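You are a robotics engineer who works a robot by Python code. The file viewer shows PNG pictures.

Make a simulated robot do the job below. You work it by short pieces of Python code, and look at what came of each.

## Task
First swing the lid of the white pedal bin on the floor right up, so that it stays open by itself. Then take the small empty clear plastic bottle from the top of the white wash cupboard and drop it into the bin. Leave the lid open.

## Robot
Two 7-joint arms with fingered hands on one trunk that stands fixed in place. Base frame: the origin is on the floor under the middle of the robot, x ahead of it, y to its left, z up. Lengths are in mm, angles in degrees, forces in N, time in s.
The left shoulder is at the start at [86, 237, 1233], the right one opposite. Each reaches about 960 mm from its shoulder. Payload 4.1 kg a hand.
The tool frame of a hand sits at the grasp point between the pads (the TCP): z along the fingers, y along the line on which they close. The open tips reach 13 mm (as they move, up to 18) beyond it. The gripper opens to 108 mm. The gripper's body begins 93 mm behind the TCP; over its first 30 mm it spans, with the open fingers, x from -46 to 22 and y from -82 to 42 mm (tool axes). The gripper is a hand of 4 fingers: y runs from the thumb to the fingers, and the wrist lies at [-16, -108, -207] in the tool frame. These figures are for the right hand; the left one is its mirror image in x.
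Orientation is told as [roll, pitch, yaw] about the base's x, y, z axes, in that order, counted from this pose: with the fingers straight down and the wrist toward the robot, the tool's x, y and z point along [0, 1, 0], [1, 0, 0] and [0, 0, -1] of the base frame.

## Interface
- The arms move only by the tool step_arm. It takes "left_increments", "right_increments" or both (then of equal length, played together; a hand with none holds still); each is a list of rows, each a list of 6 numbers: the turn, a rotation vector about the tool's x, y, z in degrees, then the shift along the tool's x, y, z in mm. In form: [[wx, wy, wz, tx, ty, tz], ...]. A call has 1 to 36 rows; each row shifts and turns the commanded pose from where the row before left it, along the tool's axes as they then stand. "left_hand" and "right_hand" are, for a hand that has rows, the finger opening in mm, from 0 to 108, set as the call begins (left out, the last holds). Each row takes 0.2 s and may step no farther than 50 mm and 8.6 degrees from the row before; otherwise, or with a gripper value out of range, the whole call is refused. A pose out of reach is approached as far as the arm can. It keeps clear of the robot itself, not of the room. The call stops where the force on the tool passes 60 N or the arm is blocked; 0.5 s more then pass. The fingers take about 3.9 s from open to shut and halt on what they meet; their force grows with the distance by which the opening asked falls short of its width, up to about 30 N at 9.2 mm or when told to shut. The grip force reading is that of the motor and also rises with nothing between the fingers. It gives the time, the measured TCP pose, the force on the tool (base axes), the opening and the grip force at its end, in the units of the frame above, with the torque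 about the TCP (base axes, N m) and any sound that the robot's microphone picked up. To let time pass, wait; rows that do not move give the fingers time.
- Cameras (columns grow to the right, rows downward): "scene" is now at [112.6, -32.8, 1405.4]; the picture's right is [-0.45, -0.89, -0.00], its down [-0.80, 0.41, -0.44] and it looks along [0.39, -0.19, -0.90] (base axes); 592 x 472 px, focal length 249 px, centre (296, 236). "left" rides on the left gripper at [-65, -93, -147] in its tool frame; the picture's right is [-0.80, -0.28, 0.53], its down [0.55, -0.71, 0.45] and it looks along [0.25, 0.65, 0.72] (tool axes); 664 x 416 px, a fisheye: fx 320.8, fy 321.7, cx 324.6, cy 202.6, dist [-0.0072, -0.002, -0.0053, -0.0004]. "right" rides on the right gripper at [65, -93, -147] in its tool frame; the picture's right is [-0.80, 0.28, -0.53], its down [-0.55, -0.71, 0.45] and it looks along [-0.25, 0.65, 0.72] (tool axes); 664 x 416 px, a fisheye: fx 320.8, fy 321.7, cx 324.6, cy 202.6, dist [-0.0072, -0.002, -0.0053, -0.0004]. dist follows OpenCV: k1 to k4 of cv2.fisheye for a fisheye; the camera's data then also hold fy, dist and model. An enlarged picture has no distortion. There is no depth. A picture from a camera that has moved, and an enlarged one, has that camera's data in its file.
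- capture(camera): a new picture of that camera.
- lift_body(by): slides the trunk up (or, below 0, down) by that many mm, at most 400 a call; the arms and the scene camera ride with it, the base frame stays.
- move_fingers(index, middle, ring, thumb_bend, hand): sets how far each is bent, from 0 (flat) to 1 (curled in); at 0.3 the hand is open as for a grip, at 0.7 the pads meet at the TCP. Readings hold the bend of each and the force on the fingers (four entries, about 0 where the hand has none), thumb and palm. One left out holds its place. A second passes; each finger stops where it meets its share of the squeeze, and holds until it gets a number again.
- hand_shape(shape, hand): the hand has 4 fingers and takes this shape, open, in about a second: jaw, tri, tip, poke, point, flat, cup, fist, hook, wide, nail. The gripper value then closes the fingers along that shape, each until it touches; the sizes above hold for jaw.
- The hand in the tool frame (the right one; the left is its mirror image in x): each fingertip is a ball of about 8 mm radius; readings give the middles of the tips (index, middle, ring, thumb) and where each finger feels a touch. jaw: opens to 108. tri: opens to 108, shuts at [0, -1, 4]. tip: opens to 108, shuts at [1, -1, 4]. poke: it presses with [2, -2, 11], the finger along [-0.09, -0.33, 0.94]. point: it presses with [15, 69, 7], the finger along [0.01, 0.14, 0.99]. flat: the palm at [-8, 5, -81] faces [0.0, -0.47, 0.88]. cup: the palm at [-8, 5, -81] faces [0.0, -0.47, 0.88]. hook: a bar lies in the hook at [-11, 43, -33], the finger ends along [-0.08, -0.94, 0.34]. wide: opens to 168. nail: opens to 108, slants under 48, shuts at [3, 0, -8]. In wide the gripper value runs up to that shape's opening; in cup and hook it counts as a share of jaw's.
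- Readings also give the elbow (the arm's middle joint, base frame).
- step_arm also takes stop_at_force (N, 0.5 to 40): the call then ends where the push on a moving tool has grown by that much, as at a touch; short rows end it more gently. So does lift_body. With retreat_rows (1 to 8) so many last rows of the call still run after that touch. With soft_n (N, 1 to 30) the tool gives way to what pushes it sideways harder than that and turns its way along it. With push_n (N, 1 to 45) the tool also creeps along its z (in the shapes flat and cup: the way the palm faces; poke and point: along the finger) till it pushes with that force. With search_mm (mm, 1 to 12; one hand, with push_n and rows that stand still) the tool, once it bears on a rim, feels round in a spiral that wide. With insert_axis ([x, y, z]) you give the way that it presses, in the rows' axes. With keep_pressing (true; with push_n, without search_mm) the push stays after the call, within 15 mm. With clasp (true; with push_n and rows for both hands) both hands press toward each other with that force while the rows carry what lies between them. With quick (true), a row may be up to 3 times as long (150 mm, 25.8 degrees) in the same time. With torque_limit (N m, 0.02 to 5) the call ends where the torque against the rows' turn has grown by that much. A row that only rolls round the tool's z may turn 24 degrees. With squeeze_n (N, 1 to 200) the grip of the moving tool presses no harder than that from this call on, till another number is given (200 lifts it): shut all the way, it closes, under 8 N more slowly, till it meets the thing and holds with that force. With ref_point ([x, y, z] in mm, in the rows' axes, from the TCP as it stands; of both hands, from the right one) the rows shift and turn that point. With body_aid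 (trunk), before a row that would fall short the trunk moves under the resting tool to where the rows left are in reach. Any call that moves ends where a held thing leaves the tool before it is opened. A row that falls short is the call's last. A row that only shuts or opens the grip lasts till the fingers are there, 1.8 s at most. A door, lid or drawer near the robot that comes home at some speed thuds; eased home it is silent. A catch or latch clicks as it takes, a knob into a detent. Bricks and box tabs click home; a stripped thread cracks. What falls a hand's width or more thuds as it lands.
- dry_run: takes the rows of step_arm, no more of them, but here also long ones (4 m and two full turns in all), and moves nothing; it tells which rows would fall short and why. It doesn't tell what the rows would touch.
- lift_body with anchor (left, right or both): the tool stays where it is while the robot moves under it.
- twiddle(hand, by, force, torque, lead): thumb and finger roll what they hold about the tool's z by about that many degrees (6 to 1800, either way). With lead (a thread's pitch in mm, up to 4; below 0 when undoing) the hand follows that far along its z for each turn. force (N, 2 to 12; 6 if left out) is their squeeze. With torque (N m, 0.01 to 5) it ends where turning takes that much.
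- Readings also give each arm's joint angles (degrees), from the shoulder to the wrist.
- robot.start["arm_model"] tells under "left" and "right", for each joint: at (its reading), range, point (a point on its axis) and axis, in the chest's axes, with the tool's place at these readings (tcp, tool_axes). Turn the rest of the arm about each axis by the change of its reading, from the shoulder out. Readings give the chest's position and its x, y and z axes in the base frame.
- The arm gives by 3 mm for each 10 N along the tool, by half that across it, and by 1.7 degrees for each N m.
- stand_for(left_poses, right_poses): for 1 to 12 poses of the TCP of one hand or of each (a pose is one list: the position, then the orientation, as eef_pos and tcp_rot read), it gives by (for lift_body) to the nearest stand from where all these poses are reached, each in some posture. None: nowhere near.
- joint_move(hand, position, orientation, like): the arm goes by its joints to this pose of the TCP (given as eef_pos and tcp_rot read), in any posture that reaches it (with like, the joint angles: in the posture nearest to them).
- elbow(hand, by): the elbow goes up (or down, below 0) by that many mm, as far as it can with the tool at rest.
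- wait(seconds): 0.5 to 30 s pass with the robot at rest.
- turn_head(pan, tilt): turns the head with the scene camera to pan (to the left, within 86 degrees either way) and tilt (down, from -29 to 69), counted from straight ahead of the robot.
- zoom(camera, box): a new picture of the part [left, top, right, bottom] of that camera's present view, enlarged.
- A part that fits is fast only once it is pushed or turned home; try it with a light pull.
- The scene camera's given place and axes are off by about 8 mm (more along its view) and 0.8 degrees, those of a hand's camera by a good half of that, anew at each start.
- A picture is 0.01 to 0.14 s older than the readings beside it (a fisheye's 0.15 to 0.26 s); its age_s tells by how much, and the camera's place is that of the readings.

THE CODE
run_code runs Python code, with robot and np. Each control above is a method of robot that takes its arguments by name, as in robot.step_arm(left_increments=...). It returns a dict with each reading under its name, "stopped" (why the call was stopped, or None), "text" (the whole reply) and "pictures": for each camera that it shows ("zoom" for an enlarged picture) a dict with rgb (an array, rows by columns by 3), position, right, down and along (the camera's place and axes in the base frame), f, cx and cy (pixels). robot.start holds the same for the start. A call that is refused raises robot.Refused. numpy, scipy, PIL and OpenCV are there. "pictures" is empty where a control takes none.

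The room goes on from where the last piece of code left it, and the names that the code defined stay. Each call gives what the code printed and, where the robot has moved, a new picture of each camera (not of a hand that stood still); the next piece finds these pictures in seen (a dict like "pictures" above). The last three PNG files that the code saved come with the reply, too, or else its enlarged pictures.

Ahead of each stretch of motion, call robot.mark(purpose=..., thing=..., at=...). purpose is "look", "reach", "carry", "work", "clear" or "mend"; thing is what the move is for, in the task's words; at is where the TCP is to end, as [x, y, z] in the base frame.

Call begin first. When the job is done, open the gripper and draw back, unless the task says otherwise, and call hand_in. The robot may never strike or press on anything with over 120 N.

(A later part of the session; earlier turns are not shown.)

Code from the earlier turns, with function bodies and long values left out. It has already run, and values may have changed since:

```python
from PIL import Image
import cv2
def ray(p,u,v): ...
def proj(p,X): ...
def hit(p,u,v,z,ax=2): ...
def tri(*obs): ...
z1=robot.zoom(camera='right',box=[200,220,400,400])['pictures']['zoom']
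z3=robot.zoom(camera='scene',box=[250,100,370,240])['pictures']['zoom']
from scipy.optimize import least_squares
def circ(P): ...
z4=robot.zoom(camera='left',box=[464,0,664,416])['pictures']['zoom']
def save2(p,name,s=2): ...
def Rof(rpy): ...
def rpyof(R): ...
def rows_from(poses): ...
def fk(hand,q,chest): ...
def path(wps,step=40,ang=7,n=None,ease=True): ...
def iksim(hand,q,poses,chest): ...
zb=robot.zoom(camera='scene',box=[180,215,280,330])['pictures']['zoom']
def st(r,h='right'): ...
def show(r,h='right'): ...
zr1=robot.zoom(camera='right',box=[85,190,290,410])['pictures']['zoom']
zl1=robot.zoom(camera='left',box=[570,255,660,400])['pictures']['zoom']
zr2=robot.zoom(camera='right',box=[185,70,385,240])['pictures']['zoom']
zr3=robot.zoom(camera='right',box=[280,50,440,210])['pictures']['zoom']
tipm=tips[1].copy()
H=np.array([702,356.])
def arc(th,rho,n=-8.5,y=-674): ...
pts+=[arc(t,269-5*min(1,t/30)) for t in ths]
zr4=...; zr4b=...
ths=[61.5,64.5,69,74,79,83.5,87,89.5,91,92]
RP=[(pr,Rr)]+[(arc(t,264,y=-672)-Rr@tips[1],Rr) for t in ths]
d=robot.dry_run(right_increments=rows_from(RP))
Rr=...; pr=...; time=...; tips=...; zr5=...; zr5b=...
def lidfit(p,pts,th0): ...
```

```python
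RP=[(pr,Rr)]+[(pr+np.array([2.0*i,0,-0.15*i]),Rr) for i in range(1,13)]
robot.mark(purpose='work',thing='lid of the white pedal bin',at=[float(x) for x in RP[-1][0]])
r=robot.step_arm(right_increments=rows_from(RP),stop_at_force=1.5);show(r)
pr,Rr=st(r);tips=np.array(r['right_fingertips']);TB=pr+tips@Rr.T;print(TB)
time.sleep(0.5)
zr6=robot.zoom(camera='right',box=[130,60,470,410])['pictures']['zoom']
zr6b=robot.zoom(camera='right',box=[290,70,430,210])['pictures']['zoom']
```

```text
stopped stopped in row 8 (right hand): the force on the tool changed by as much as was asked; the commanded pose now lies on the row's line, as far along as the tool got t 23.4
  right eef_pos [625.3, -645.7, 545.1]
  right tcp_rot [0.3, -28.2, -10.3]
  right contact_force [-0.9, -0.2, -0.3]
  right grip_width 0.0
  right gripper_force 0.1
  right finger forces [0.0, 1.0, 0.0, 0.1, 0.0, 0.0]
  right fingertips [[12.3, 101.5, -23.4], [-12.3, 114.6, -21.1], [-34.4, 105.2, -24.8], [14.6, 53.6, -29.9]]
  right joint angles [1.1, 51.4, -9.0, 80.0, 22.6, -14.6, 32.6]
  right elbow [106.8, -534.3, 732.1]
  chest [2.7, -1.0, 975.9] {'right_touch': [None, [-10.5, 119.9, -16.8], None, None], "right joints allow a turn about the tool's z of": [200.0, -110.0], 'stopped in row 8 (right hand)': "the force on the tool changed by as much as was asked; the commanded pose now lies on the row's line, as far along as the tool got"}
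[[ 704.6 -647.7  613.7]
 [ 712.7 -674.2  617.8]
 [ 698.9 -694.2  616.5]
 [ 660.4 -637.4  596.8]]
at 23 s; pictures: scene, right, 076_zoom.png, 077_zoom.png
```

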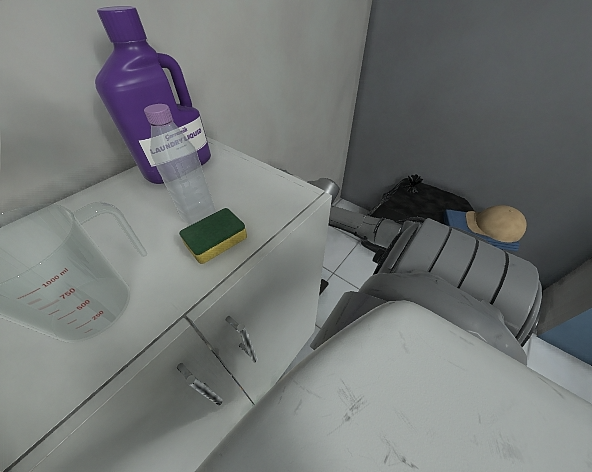

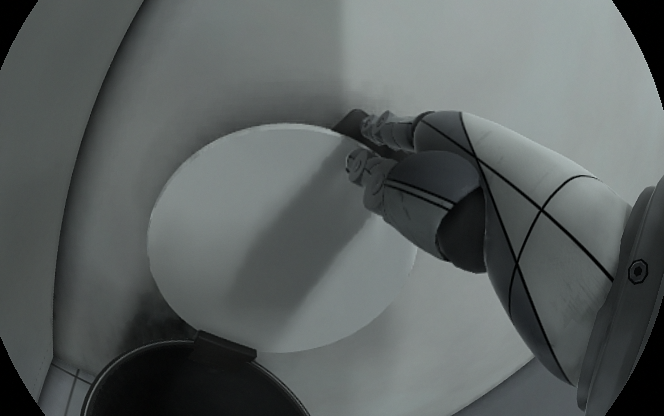

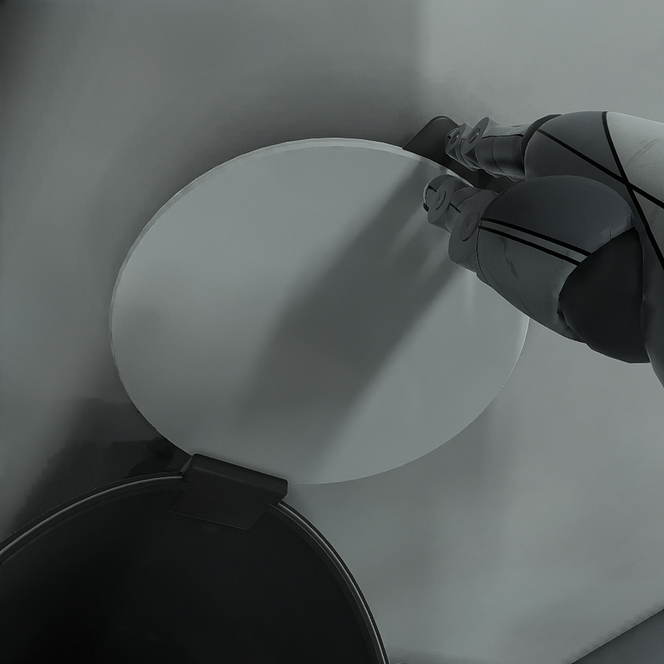

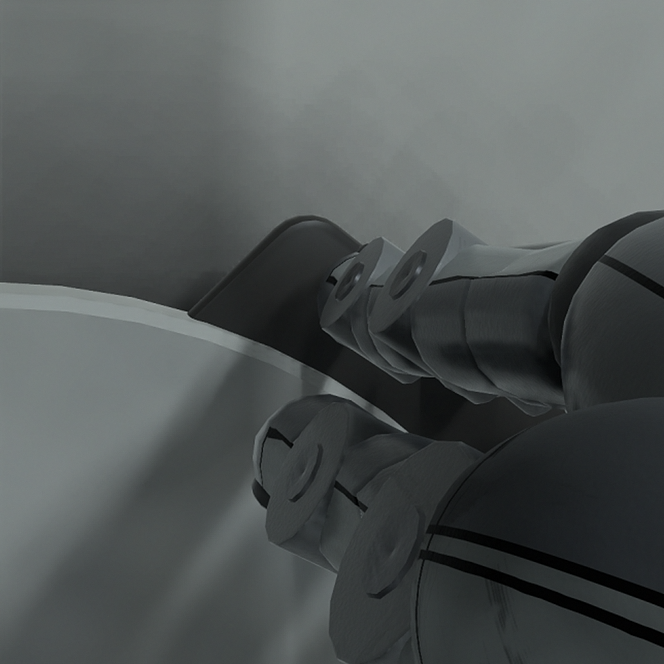

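```python
g1=np.array([480,-655,720.])
RP=path([(pr,Rr),(pr+[-50,0,12],Rr),(g1,Rof([8,-18,-10]))],step=38)
print(robot.dry_run(right_increments=rows_from(RP))['text'])
robot.mark(purpose='clear',thing='lid of the white pedal bin',at=[float(x) for x in g1])
r=robot.step_arm(right_increments=rows_from(RP));show(r)
robot.mark(purpose='reach',thing='small empty clear plastic bottle',at=[484,-234,935])
r=robot.hand_shape(shape='jaw',hand='right');show(r)
time.sleep(0.5)
zr7=robot.zoom(camera='right',box=[100,150,370,416])['pictures']['zoom']
zl2=robot.zoom(camera='left',box=[600,140,664,300])['pictures']['zoom']
```

```text
every row is in reach
right fingertips at the last pose, as now bent (base frame): [[569.0, -662.0, 774.0], [579.0, -687.0, 773.0], [566.0, -709.0, 771.0], [522.0, -653.0, 766.0]]
stopped None t 25.7
  right eef_pos [480.3, -654.5, 719.8]
  right tcp_rot [8.1, -18.1, -9.8]
  right contact_force [0.0, 0.0, -1.1]
  right grip_width 0.0
  right gripper_force 0.0
  right finger forces [0.1, 0.1, 0.0, 0.0, 0.1, 0.0]
  right fingertips [[12.1, 100.9, -22.1], [-12.3, 114.6, -21.1], [-34.4, 105.2, -24.8], [14.6, 53.6, -29.9]]
  right joint angles [-46.6, 87.3, 18.6, 109.5, 49.7, -11.5, 47.6]
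  right elbow [-11.6, -615.6, 987.9]
  chest [2.4, -2.5, 976.5] {"right joints allow a turn about the tool's z of": [150.0, -50.0]}
stopped None t 26.6
  right eef_pos [480.1, -654.8, 719.6]
  right tcp_rot [8.0, -18.0, -9.9]
  right contact_force [-0.2, -0.7, 1.0]
  right grip_width 104.6
  right gripper_force 0.0
  right finger forces [0.0, 0.1, 0.0, 0.1, 0.1, 0.0]
  right fingertips [[8.5, 62.8, 3.4], [-10.4, 65.2, 4.3], [-28.3, 64.8, -1.3], [-6.9, -56.0, 2.7]]
  right joint angles [-46.6, 87.4, 18.6, 109.5, 49.7, -11.5, 47.7]
  right elbow [-13.3, -614.8, 991.4]
  chest [2.4, -2.5, 976.5] {}
at 27 s; pictures: scene, right, 082_zoom.png, 083_zoom.png
```

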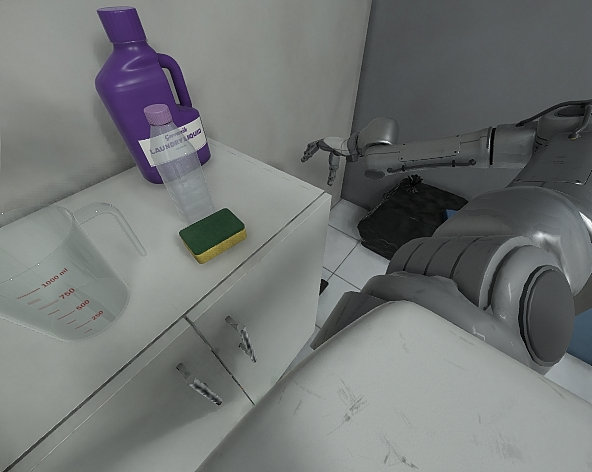

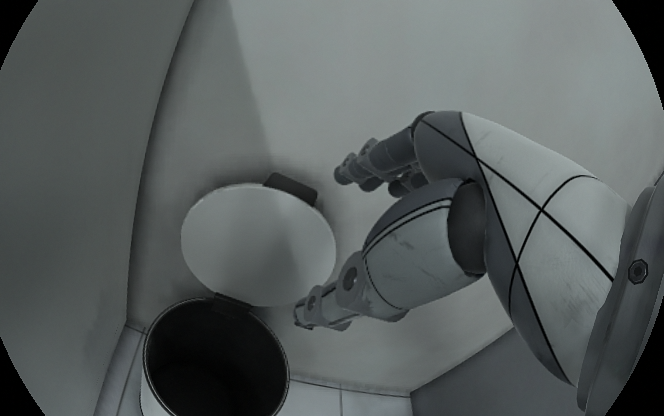

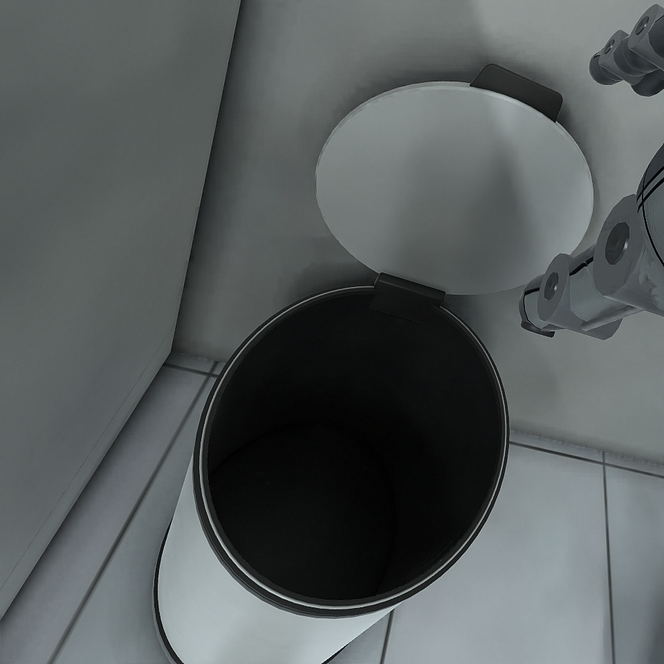

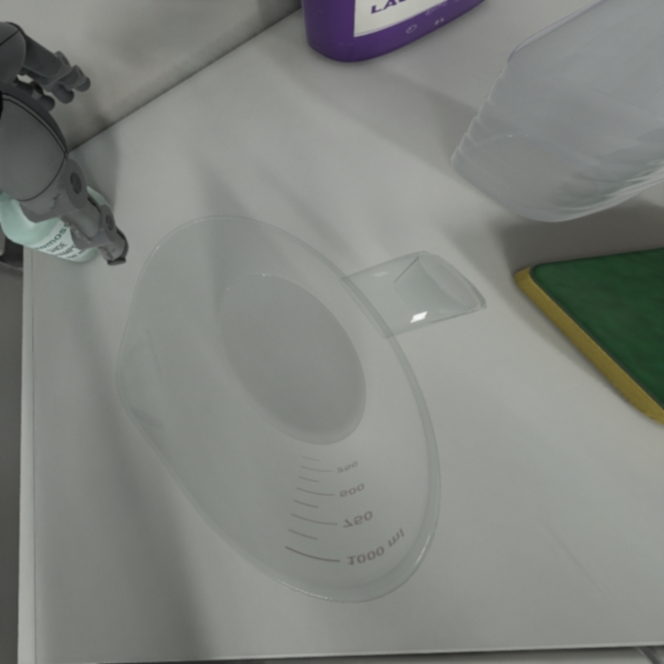

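```python
print('bin rim',circ([hit(zr7,*p,353) for p in [(203,450),(215,530),(270,590),(340,607),(420,580),(480,520),(506,440),(490,360),(450,310),(340,290),(270,322),(222,378)]]))
print('shoulder',[hit(zl1,*p,965) for p in [(358,66),(410,50),(509,113),(470,140),(425,140)]])
print('base',[hit(zb,*p,830) for p in [(228,292),(245,308),(270,319),(290,312),(322,282),(329,262)]])
print('base l',[hit(z4,*p,832) for p in [(471,362),(485,385),(510,403),(530,406)]])
pr,Rr=st(r)
pg=np.array([484,-233,937.])
for g in ([55,0,0],[55,10,5],[60,0,10]):
    Rg=Rof(g);pre=pg-95*Rg[:,2]
    RP=path([(pr,Rr),([485,-625,880],Rof([25,-8,-3])),([485,-490,1000],Rof([g[0]-5,g[1],g[2]])),(pre,Rg)],step=40)
    print(g,len(RP),robot.dry_run(right_increments=rows_from(RP+[(pg,Rg),(pg+[0,0,50],Rg)]))['text'])
    for x in iksim('right',r['right_joint angles'],RP+[(pg,Rg)],np.array(r['chest position']))[-1::-5]: print('   ',x)
```

```text
bin rim (array([ 568.5, -670. ]), np.float64(119.69314614532401))
shoulder [array([ 515.8, -213.6,  965. ]), array([ 512.7, -249.3,  965. ]), array([ 460.5, -253. ,  965. ]), array([ 454.1, -222.2,  965. ]), array([ 461.3, -202.4,  965. ])]
base [array([ 498.7, -209.1,  830. ]), array([ 480.4, -208.2,  830. ]), array([ 461.3, -212.9,  830. ]), array([ 454.9, -224.3,  830. ]), array([ 455.1, -252.7,  830. ]), array([ 462.9, -266.4,  830. ])]
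base l [array([ 508.5, -207.4,  832. ]), array([ 483.9, -200.7,  832. ]), array([ 463.3, -205.1,  832. ]), array([ 456.3, -215.1,  832. ])]
[55, 0, 0] 17 every row is in reach
right fingertips at the last pose, as now bent (base frame): [[546.0, -225.0, 991.0], [548.0, -235.0, 975.0], [549.0, -250.0, 964.0], [428.0, -234.0, 978.0]]
    (array([-47.1, 109.1,  47.4, 140. ,  92.5, -13.3,  77.8]), array([  94.4, -599.1, 1106.3]), array([ 375.9, -412. , 1042.6]), np.float64(0.29057812070444206))
    (array([-35.3,  95.6,  54.8, 110.4, 136.4, -54. ,  29.9]), array([  42.1, -616.8, 1044.2]), array([ 376.6, -602.4, 1114.7]), np.float64(0.012495050817632625))
    (array([-35.6,  93.3,  49.4,  94.8, 126.9, -60.9,   6.9]), array([  33.6, -618.6, 1028.8]), array([ 357.3, -715.4, 1086.7]), np.float64(0.004615442770478633))
    (array([-50.5,  89.7,  32.4, 108.7,  88.3, -20.1,  17.2]), array([  -6.7, -615.2, 1015.3]), array([ 317.5, -687.4,  925.7]), np.float64(0.1791483954060219))
[55, 10, 5] 17 every row is in reach
right fingertips at the last pose, as now bent (base frame): [[545.0, -220.0, 981.0], [545.0, -230.0, 965.0], [545.0, -244.0, 953.0], [428.0, -239.0, 988.0]]
    (array([-36. , 115.9,  43.1, 130.2, 137. , -24.7,  46.3]), array([ 121.9, -581. , 1141.7]), array([ 411.7, -418.9, 1059.7]), np.float64(0.060750966429272225))
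    (array([-33.1, 104.5,  49. , 101. , 146. , -63.1,  26. ]), array([  77.9, -606.4, 1088.7]), array([ 416.6, -608.2, 1131.6]), np.float64(0.011857135267025018))
    (array([-34.9,  96.4,  47.5,  91.9, 129.1, -64. ,   6.4]), array([  46.5, -616.9, 1044.3]), array([ 370.1, -717.3, 1095.3]), np.float64(0.009012169516341295))
    (array([-50.5,  89.7,  32.4, 108.7,  88.4, -20.2,  17.2]), array([  -6.8, -615.2, 1015.1]), array([ 317.5, -687.4,  925.8]), np.float64(0.17880629507074067))
[60, 0, 10] 17 every row is in reach
right fingertips at the last pose, as now bent (base frame): [[543.0, -215.0, 992.0], [547.0, -223.0, 975.0], [550.0, -236.0, 962.0], [429.0, -244.0, 979.0]]
    (array([-50.2, 114.7,  54.2, 125.2, 162. , -22.1,  12.5]), array([ 122.6, -585.9, 1129.7]), array([ 409.8, -436.3, 1026.6]), np.float64(0.2152284732427885))
    (array([-27.2, 101.8,  41. ,  97.7, 155.7, -61.6,  10.8]), array([  73.7, -611.6, 1070.2]), array([ 412.1, -634. , 1099.4]), np.float64(0.014145195076952045))
    (array([-32.1,  95.1,  45.3,  90.4, 132.3, -64.1,   1.9]), array([  45.8, -618.4, 1035. ]), array([ 366.7, -726.8, 1085.6]), np.float64(0.013845689530583691))
    (array([-50.2,  89.5,  32.7, 108.7,  88.9, -20.8,  16.7]), array([  -7.3, -615.3, 1014.1]), array([ 317.7, -687.7,  927.5]), np.float64(0.17585618858469765))
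at 27 s; pictures: scene
```

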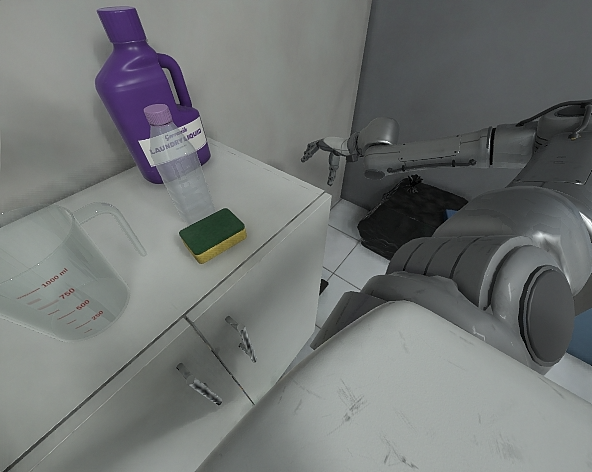

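```python
Rg=Rof([55,0,0]);pre=pg-95*Rg[:,2]
RP=path([(pr,Rr),([485,-620,870],Rof([25,-8,-3])),([485,-480,985],Rof([50,0,0])),(pre,Rg)],step=40)
robot.mark(purpose='reach',thing='small empty clear plastic bottle',at=[float(x) for x in pre])
r=robot.step_arm(right_increments=rows_from(RP),right_hand=100);show(r);print(r['left_eef_pos'])
pr,Rr=st(r)
zr8=robot.zoom(camera='right',box=[90,90,380,400])['pictures']['zoom']
zs8=robot.zoom(camera='scene',box=[120,60,320,270])['pictures']['zoom']
print([proj(zr8,p) for p in ([484,-235,1033],[484,-235,830],[455,-264,830],[513,-264,830])])
```

```text
stopped None t 30.4
  right eef_pos [483.1, -312.3, 990.7]
  right tcp_rot [54.6, 0.3, 0.3]
  right contact_force [0.4, 0.2, -0.2]
  right grip_width 99.4
  right gripper_force 0.0
  right finger forces [0.1, 0.1, 0.0, 0.0, 0.0, 0.0]
  right fingertips [[9.2, 58.5, 3.7], [-10.5, 58.3, 4.0], [-27.9, 57.7, 0.4], [-7.2, -56.5, 2.5]]
  right joint angles [-41.1, 100.2, 58.0, 128.4, 127.4, -35.5, 48.0]
  right elbow [54.5, -611.6, 1070.6]
  chest [2.7, -2.1, 977.0] {"right joints allow a turn about the tool's z of": [150.0, -210.0]}
[549.1, 11.4, 1038.4]
[array([341.3, 243. ]), array([529.4, 448.8]), array([556.6, 506.6]), array([580.4, 412.5])]
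at 30 s; pictures: scene, right, 090_zoom.png, 091_zoom.png
```

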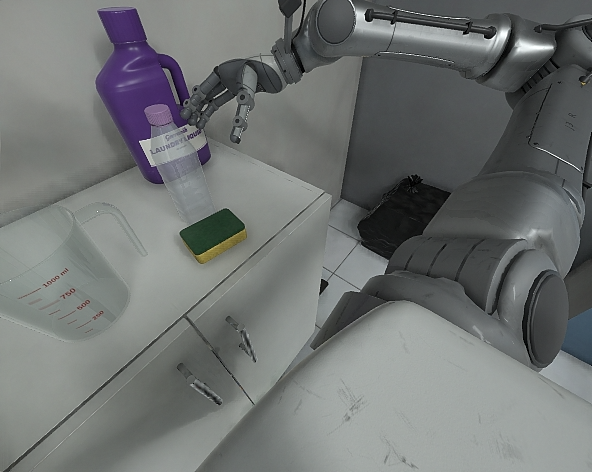

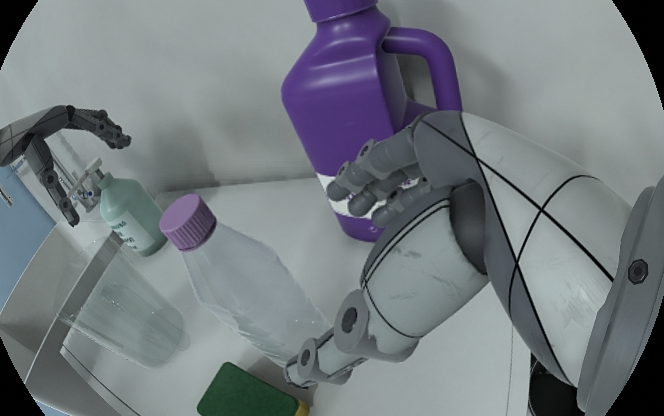

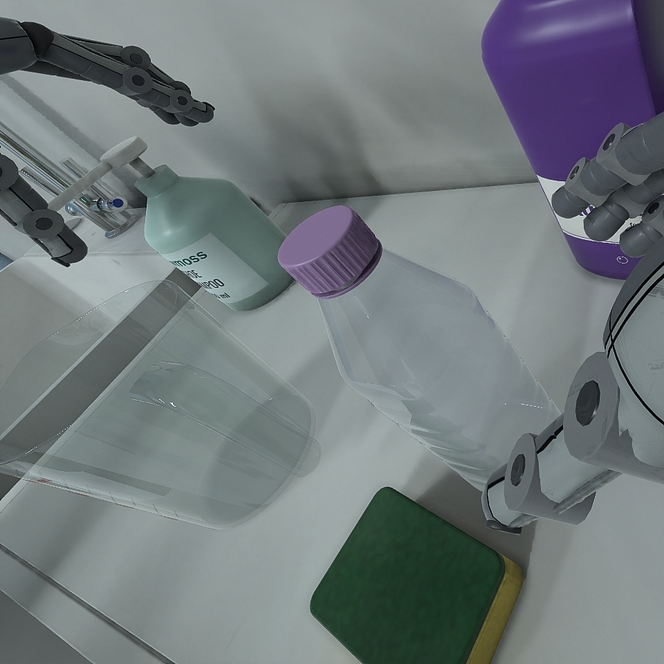

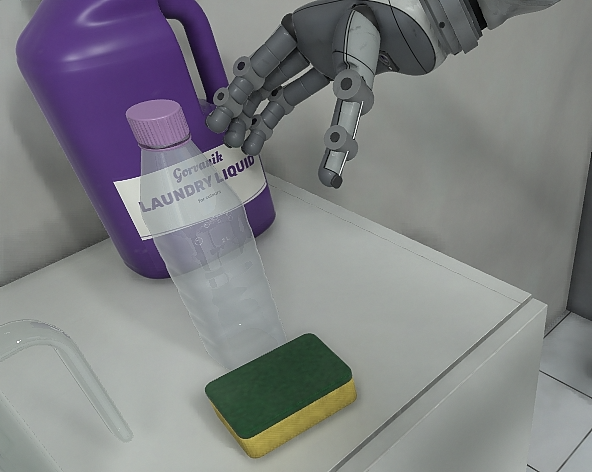

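```python
tips=np.array(r['right_fingertips']);TB=pr+tips@Rr.T;print(TB)
print([proj(zr8,t) for t in TB],[proj(zs8,t) for t in TB],zr8['f'])
print('index',tri((zr8,568,201),(zs8,217,121)),'thumb',tri((zr8,507,503),(zs8,330,173)))
print('cap',tri((zr8,316,236),(zs8,154,110)),tri((zr8,316,236),(zs8,154,110),(zl1,455,64),(zb,195,69),(z3,276,101)))
print('shoulder corners',hit(zr8,352,387,457,0),hit(zr8,473,291,508,0))
```

```text
[[ 541.6 -303.6  995.7]
 [ 541.4 -314.8  979.5]
 [ 540.8 -327.8  967.4]
 [ 426.6 -314.7  983.7]]
[array([565.5, 201.7]), array([598. , 225.6]), array([630.7, 243.2]), array([512.6, 480.3])] [array([210.7, 119.4]), array([229.4, 135.6]), array([247.4, 145.1]), array([325.2, 172.5])] 477.0
index (array([ 539.6, -306.2,  995.7]), [1.7, 1.7]) thumb (array([ 420.6, -315.1,  984.6]), [0.8, 0.8])
cap (array([ 477.9, -234.4, 1040.9]), [2.1, 2.1]) (array([ 480.4, -233.4, 1038.9]), [3.2, 2.8, 7.4, 3.2, 2.5])
shoulder corners [ 457.  -198.3  957.9] [ 508.  -254.   970.6]
at 30 s; pictures: none, as the robot has not moved
```

```python
pg=np.array([480.5,-232,937.])
RP=path([(pr,Rr),(pg,Rg)],step=26)
robot.mark(purpose='reach',thing='small empty clear plastic bottle',at=[float(x) for x in pg])
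r=robot.step_arm(right_increments=rows_from(RP),right_hand=90);show(r)
if not r['stopped'] and max(r['right_finger forces'])<0.5:
    r=robot.step_arm(right_increments=[[0]*6],right_hand=0,squeeze_n=8);show(r)
zr9=robot.zoom(camera='right',box=[130,70,480,400])['pictures']['zoom']
zs9=robot.zoom(camera='scene',box=[120,60,320,270])['pictures']['zoom']
```

```text
stopped None t 32.1
  right eef_pos [481.0, -230.6, 938.3]
  right tcp_rot [55.1, -0.2, -0.1]
  right contact_force [0.3, -0.1, -0.2]
  right grip_width 90.5
  right gripper_force 0.1
  right finger forces [0.0, 0.0, 0.0, 0.1, 0.0, 0.0]
  right fingertips [[8.4, 51.7, 3.8], [-9.5, 52.6, 4.2], [-27.2, 52.6, 0.0], [-6.3, -51.6, 2.7]]
  right joint angles [-49.9, 108.5, 50.2, 141.2, 87.6, -13.6, 82.0]
  right elbow [90.9, -597.2, 1101.2]
  chest [3.1, -1.4, 977.0] {"right joints allow a turn about the tool's z of": [150.0, 0.0]}
stopped None t 34.4
  right eef_pos [481.2, -231.0, 938.3]
  right tcp_rot [55.1, -0.2, -0.2]
  right contact_force [-0.1, 0.2, -0.2]
  right grip_width 51.7
  right gripper_force 7.8
  right finger forces [4.1, 2.5, 1.1, 0.0, 7.8, 0.0]
  right fingertips [[7.6, 29.7, 5.0], [-8.8, 31.0, 4.5], [-28.0, 30.9, 0.5], [-3.8, -38.6, 2.9]]
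  right joint angles [-49.9, 108.4, 50.2, 141.2, 87.7, -13.5, 82.0]
  right elbow [93.9, -601.8, 1102.9]
  chest [3.1, -1.5, 977.0] {'left_mean force': [-0.06, -0.16, 0.01], 'right_mean force': [0.21, -0.18, 0.09], 'right_touch': [[8.5, 23.8, 3.7], [-10.3, 24.4, 4.2], [-27.1, 25.5, 2.3], [-4.2, -32.1, 2.6]], "right joints allow a turn about the tool's z of": [150.0, 0.0]}
at 34 s; pictures: scene, right, 095_zoom.png, 096_zoom.png
```

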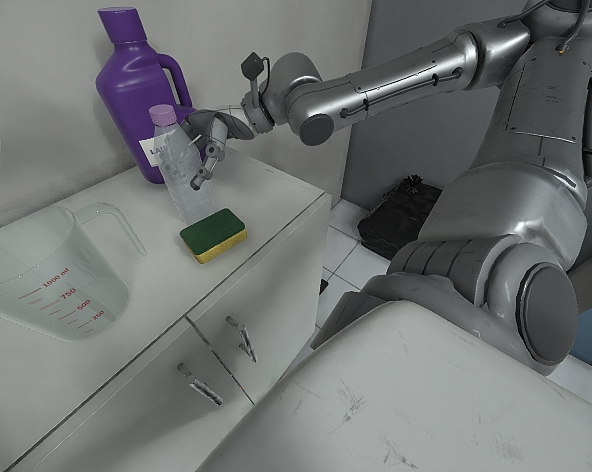

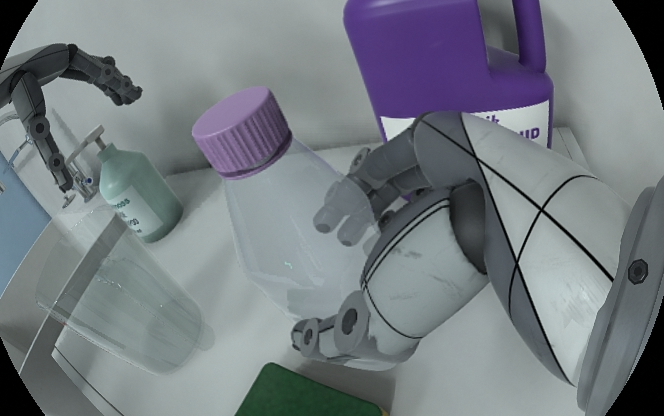

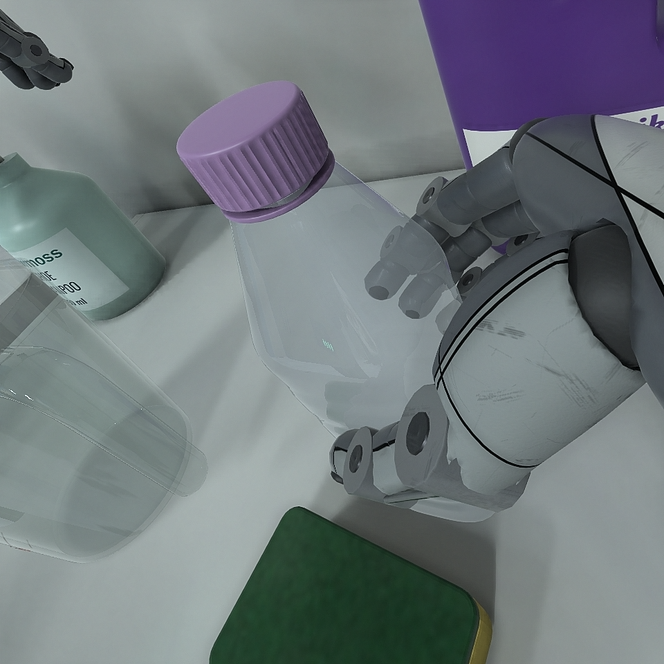

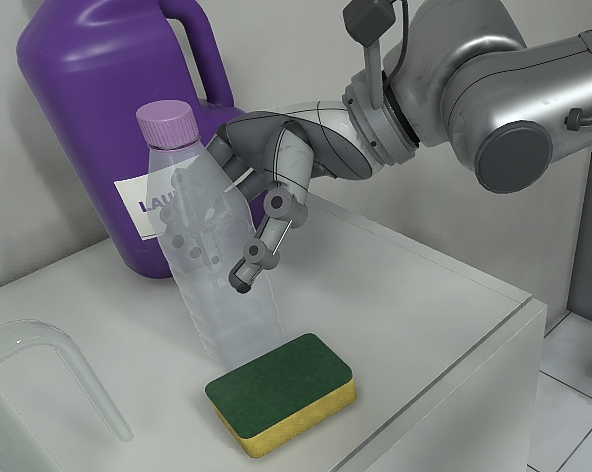

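```python
pr,Rr=st(r)
Rd=Rof([52,0,-72]);pd=np.array([563,-670,400.]);pa=np.array([560,-670,520.])
RP=path([(pr,Rr),(pr+[0,-8,35],Rr),([482,-330,995],Rr),([490,-540,975],Rof([55,0,-12])),([525,-655,780],Rof([54,0,-45])),(pa,Rd)],step=40)
d=robot.dry_run(right_increments=rows_from(RP+[(pd,Rd)]));print(len(RP),d['text'])
sim=iksim('right',r['right_joint angles'],RP+[(pd,Rd)],np.array(r['chest position']))
for p,x in list(zip(RP+[(pd,Rd)],sim))[::2]: print(p[0],x[:3])
```

```text
24 every row is in reach
right fingertips at the last pose, as now bent (base frame): [[582.0, -694.0, 402.0], [572.0, -698.0, 389.0], [559.0, -703.0, 376.0], [553.0, -632.0, 393.0]]
[ 481.2 -231.   938.3] (array([-50.1, 108.5,  49.9, 140.8,  89. , -13.2,  80.6]), array([  91.6, -599.2, 1104.4]), array([ 371.9, -409.6, 1043.1]))
[ 481.2 -241.2  975.5] (array([-44.9, 106.2,  55.2, 138.3, 106.5, -21.6,  69.7]), array([  81.1, -602. , 1098.9]), array([ 371.9, -419.8, 1080.3]))
[ 481.9 -320.5  994.8] (array([-37.9,  98.6,  55.3, 127.3, 127.8, -37.1,  47.1]), array([  51.5, -612.8, 1061.6]), array([ 372.6, -499.1, 1099.5]))
[ 483.5 -404.   992.5] (array([-37. ,  92.8,  55.6, 118.3, 130.6, -46.7,  39.3]), array([  29.2, -617. , 1030.6]), array([ 362.5, -574.8, 1097.5]))
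[ 486.6 -487.8  984.4] (array([-35.9,  90. ,  54.4, 107.6, 132.1, -53.6,  32.1]), array([  20.4, -618.1, 1013.9]), array([ 353. , -648.7, 1089.7]))
[ 491.2 -551.1  970.7] (array([-36. ,  88.8,  52.8, 100.3, 130.9, -55. ,  29.1]), array([  16.1, -618.1, 1007. ]), array([ 342. , -697.4, 1076.4]))
[ 501.8 -602.6  917.4] (array([-40.4,  86.8,  48.6, 100.5, 124.1, -44. ,  32.3]), array([  -0.1, -616.4,  998.2]), array([ 327.1, -716. , 1024.3]))
[ 516.  -641.8  835.4] (array([-43.9,  88.5,  36.2, 101.1, 118.6, -24.9,  36.8]), array([   0.6, -616.2, 1004. ]), array([ 322.7, -718.1,  943.4]))
[ 528.4 -657.4  757.8] (array([-47.6, 101.6,  16.7, 101.6, 124.9,   3.4,  41.1]), array([  53.4, -613.1, 1058.7]), array([ 325.1, -697.1,  867. ]))
[ 539.3 -664.1  682.8] (array([ -4.8,  99.6, -29.7,  97.9, 155.7,  11.2,  12.4]), array([  90.3, -618.8, 1025.7]), array([ 333.4, -674.2,  793.9]))
[ 549.8 -668.4  604.2] (array([ 10.1,  90.9, -47.2,  93. , 162. ,  20.7,   5.3]), array([ 117.9, -619.7,  967.7]), array([ 345.6, -648.8,  717.1]))
[ 558.3 -670.   534.6] (array([ 16.1,  82.1, -55.5,  86.5, 162. ,  28.4,   5.7]), array([ 145.2, -610.2,  912.8]), array([ 358.9, -625.5,  649. ]))
[ 563. -670.  400.] (array([ 14.6,  61.3, -52.6,  63. , 141.1,  24. ,  15.6]), array([ 168.8, -558.1,  787.5]), array([ 364.9, -620.5,  514.7]))
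at 34 s; pictures: scene
```

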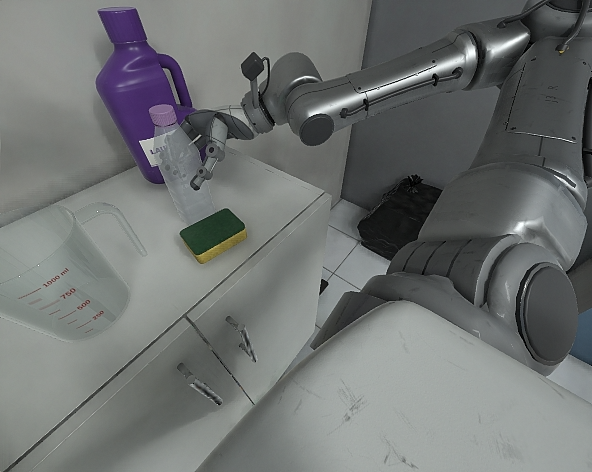

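```python
robot.mark(purpose='carry',thing='small empty clear plastic bottle',at=[float(x) for x in pd])
r=robot.step_arm(right_increments=rows_from(RP));show(r)
pr,Rr=st(r)
zr10=robot.zoom(camera='right',box=[60,40,520,416])['pictures']['zoom']
im=zr10['rgb'].copy()
for a in np.linspace(0,2*np.pi,48):
    u,v=proj(zr10,[569+119*np.cos(a),-670+119*np.sin(a),353]);cv2.circle(im,(int(u),int(v)),2,(255,0,0),-1)
Image.fromarray(im).save('o.png')
```

```text
stopped None t 39.9
  right eef_pos [563.0, -667.2, 517.6]
  right tcp_rot [52.0, 0.3, -72.0]
  right contact_force [-0.6, 0.3, -0.3]
  right grip_width 50.2
  right gripper_force 7.6
  right finger forces [3.9, 2.1, 0.8, 0.0, 6.9, 0.0]
  right fingertips [[8.7, 28.9, 4.0], [-8.8, 31.0, 4.5], [-27.2, 31.3, -0.2], [-4.0, -38.7, 2.8]]
  right joint angles [15.4, 79.8, -53.9, 85.2, 163.1, 29.6, 3.6]
  right elbow [147.6, -605.4, 899.1]
  chest [3.0, -1.4, 978.3] {'right_touch': [[7.4, 24.2, 4.5], [-10.3, 25.4, 5.5], [-26.2, 24.8, 1.0], [-4.2, -31.3, 2.7]], "right joints allow a turn about the tool's z of": [0.0, -90.0]}
at 40 s; pictures: scene, right, o.png
```

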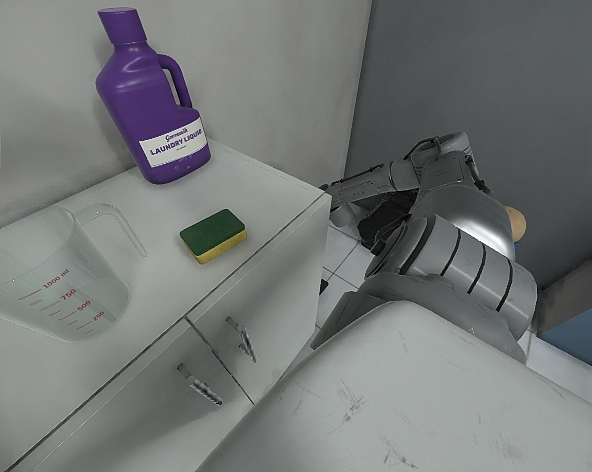

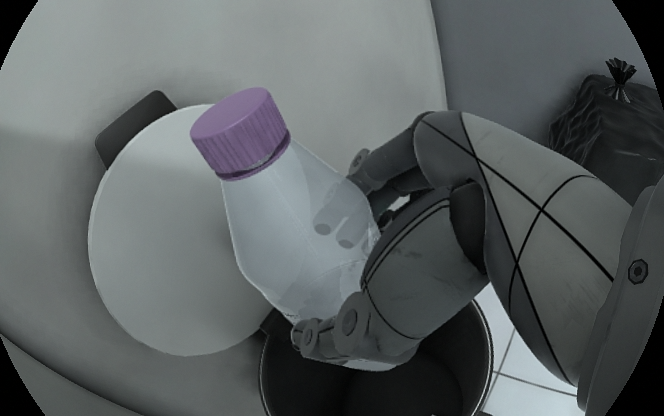

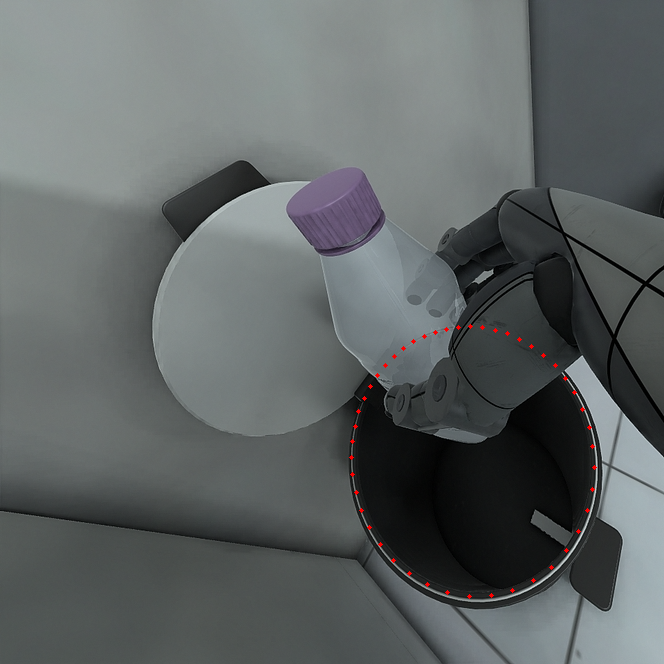

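```python
pd=np.array([566,-671,400.])
RP=path([(pr,Rr),(pd,Rd)],step=32)
d=robot.dry_run(right_increments=rows_from(RP));print(d['text'])
robot.mark(purpose='carry',thing='small empty clear plastic bottle',at=[float(x) for x in pd])
r=robot.step_arm(right_increments=rows_from(RP));show(r)
pr,Rr=st(r)
if not r['stopped'] and np.linalg.norm(pr-pd)<15:
    robot.mark(purpose='clear',thing='small empty clear plastic bottle',at=[float(x) for x in pd])
    r=robot.step_arm(right_increments=[[0]*6],right_hand=100);show(r);print(r['text'][-400:])
    time.sleep(0.5)
    zr11=robot.zoom(camera='right',box=[60,40,520,416])['pictures']['zoom']
```

```text
every row is in reach
right fingertips at the last pose, as now bent (base frame): [[583.0, -697.0, 406.0], [573.0, -703.0, 392.0], [559.0, -707.0, 380.0], [553.0, -635.0, 396.0]]
stopped None t 41.6
  right eef_pos [565.8, -673.0, 400.3]
  right tcp_rot [52.3, 0.0, -71.9]
  right contact_force [-0.2, -0.1, -0.7]
  right grip_width 50.2
  right gripper_force 8.0
  right finger forces [3.9, 2.0, 0.9, 0.1, 7.0, 0.1]
  right fingertips [[8.7, 28.9, 4.0], [-8.8, 31.0, 4.5], [-28.1, 31.1, 0.3], [-4.0, -38.7, 2.8]]
  right joint angles [13.1, 61.0, -48.4, 63.3, 141.4, 22.6, 12.5]
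  right elbow [164.0, -559.8, 787.0]
  chest [3.0, -1.4, 978.3] {'right_touch': [[7.4, 24.3, 2.9], [-9.8, 25.3, 4.9], [-27.0, 23.9, 1.5], [-3.3, -32.5, 3.3]], "right joints allow a turn about the tool's z of": [10.0, -40.0]}
stopped None t 43.5
  right eef_pos [566.0, -673.0, 400.5]
  right tcp_rot [52.1, 0.0, -71.9]
  right contact_force [0.5, 0.8, 0.3]
  right grip_width 101.4
  right gripper_force 0.1
  right finger forces [0.0, 0.0, 0.0, 0.0, 0.1, 0.0]
  right fingertips [[8.9, 58.0, 4.0], [-8.9, 57.8, 4.9], [-27.5, 59.3, 1.0], [-7.3, -57.3, 3.2]]
  right joint angles [13.1, 61.0, -48.5, 63.4, 141.6, 22.7, 12.4]
  right elbow [163.6, -559.1, 784.1]
  chest [3.0, -1.3, 978.3] {'left_mean force': [-0.01, -0.16, -0.1], 'right_mean force': [0.03, 0.18, -0.04], "right joints allow a turn about the tool's z of": [10.0, -40.0], 'heard': 'thud'}
.5, 59.3, 1.0], [-7.3, -57.3, 3.2]]
right_joint angles: [13.1, 61.0, -48.5, 63.4, 141.6, 22.7, 12.4]
right_elbow: [163.6, -559.1, 784.1]
right joints allow a turn about the tool's z of: [10.0, -40.0]
trunk travel left (down, up): [-483.0, 457.0]
chest position: [3.0, -1.3, 978.3]
chest axes: [[1.0, 0.0, -0.0033], [0.0, 1.0, 0.0019], [0.0033, -0.0019, 1.0]]
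head pan, tilt: [-52.1, 48.0]
heard: thud
at 44 s; pictures: scene, right, 106_zoom.png
```

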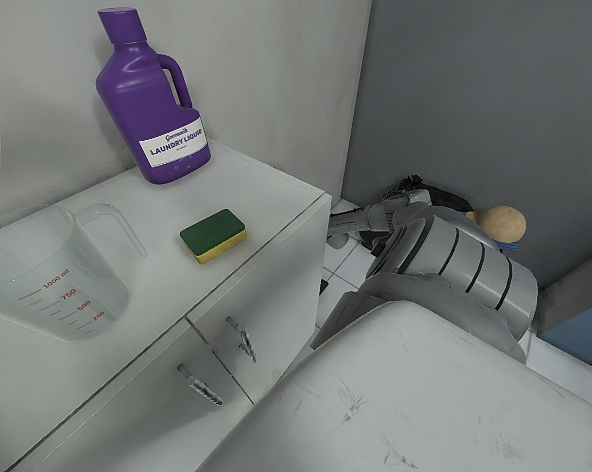

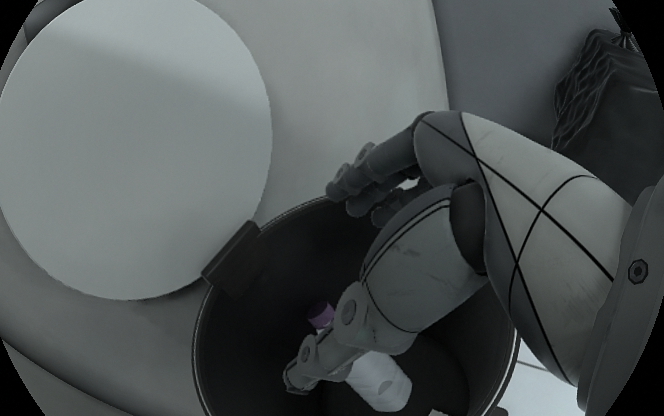

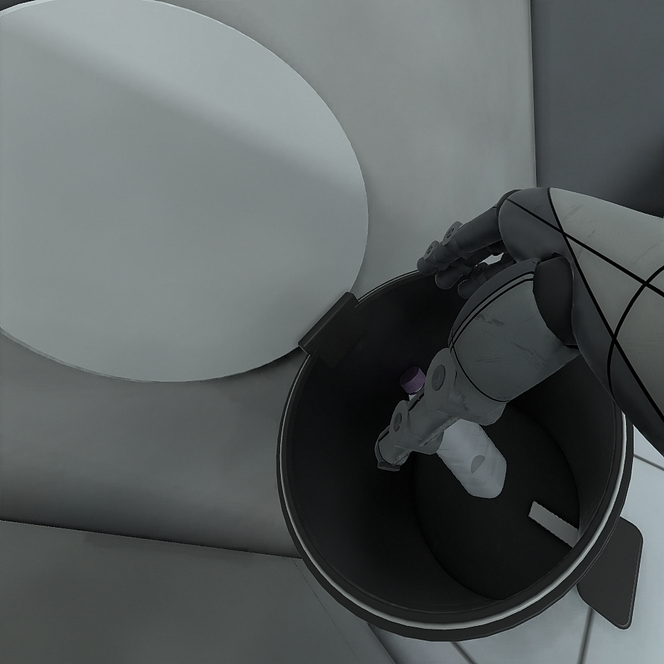

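```python
pr,Rr=st(r)
pe=np.array([430,-690,620.])
RP=path([(pr,Rr),(pr+[-15,0,70],Rr),(pe,Rof([35,0,-55]))],step=38)
d=robot.dry_run(right_increments=rows_from(RP));print(d['text'])
if 'every row is in reach' in d['text']:
    robot.mark(purpose='clear',thing='white pedal bin',at=[float(x) for x in pe])
    r=robot.step_arm(right_increments=rows_from(RP));show(r)
time.sleep(1)
zr12=robot.zoom(camera='right',box=[60,40,520,416])['pictures']['zoom']
im=zr12['rgb'].copy()
for a in np.linspace(0,2*np.pi,36):
    u,v=proj(zr12,[569+119*np.cos(a),-670+119*np.sin(a),353]);cv2.circle(im,(int(u),int(v)),1,(255,0,0),-1)
for y in (-637,-701):
    u,v=proj(zr12,[722,y,628]);cv2.circle(im,(int(u),int(v)),2,(0,255,0),-1)
Image.fromarray(im).save('o.png')
```

```text
every row is in reach
right fingertips at the last pose, as now bent (base frame): [[470.0, -730.0, 622.0], [458.0, -738.0, 611.0], [444.0, -750.0, 603.0], [393.0, -644.0, 613.0]]
stopped None t 45.7
  right eef_pos [428.2, -687.4, 619.8]
  right tcp_rot [34.9, -0.3, -55.1]
  right contact_force [-0.8, 0.4, -0.3]
  right grip_width 100.2
  right gripper_force 0.1
  right finger forces [0.0, 0.1, 0.0, 0.1, 0.1, 0.0]
  right fingertips [[9.0, 58.2, 4.5], [-8.9, 57.8, 4.9], [-27.5, 59.3, 1.0], [-7.4, -56.5, 1.9]]
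  right joint angles [7.0, 108.1, -58.0, 105.6, 156.3, 18.3, 7.0]
  right elbow [93.8, -612.4, 1072.3]
  chest [2.5, -1.4, 978.3] {"right joints allow a turn about the tool's z of": [0.0, 0.0]}
at 46 s; pictures: scene, right, o.png
```

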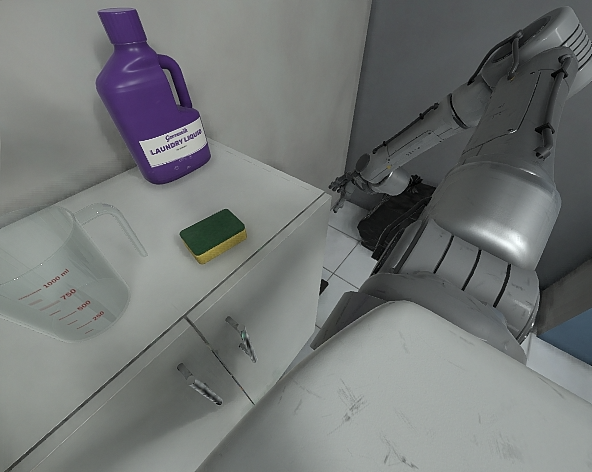

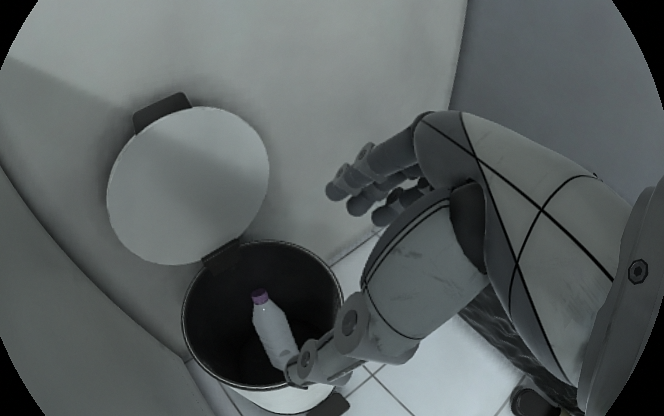

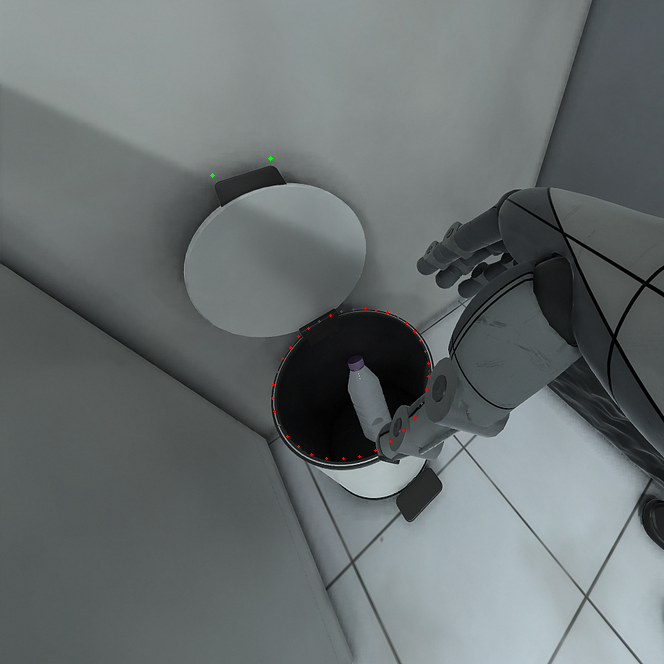

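```python
print('tab left root then',hit(zr7,470,85,-632,1),'now',hit(zr12,222,207,-632,1),'3 views',tri((zr7,470,85),(zr10,184,242),(zr12,222,207)))
a=robot.zoom(camera='right',box=[110,70,230,190])['pictures']['zoom']
r=robot.wait(seconds=3)
b=robot.zoom(camera='right',box=[110,70,230,190])['pictures']['zoom']
for p in (a,b):
    g=p['rgb'].mean(2);m=g<0.5*np.median(g);print(np.argwhere(m).mean(0),m.sum())
print(r.get('heard'))
```

```text
tab left root then [ 718.1 -632.   594.7] now [-9497.9  -632.   5708.6] 3 views (array([ 710.4, -630. ,  598.6]), [1.6, 0.3, 1.6])
[320.2 283.1] 31256
[308.4 287.4] 30559
None
at 49 s; pictures: scene, 112_zoom.png, 114_zoom.png
```

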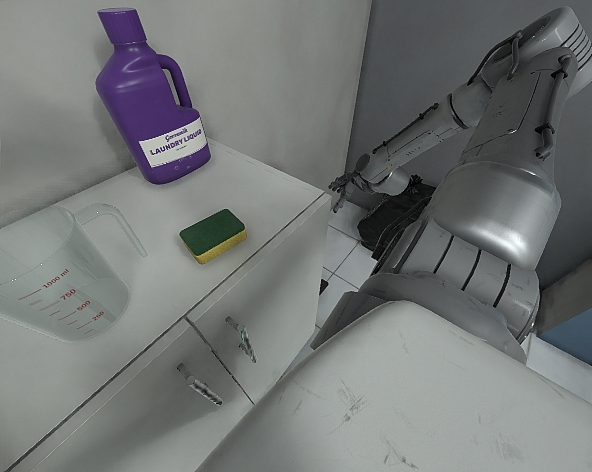

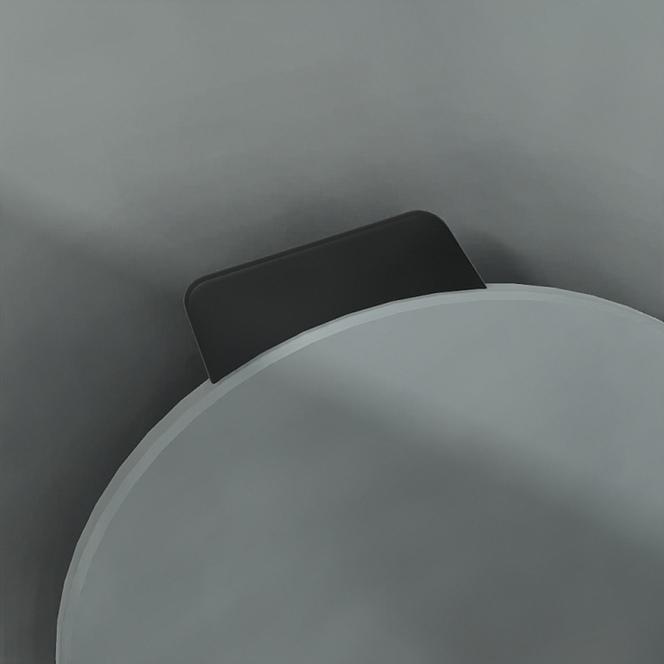

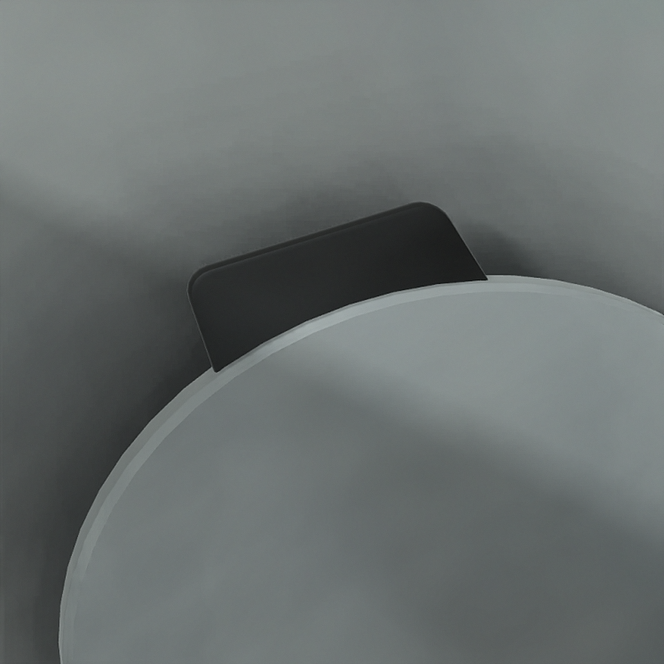

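Request:
hand_in()

```text
Handed in.
```

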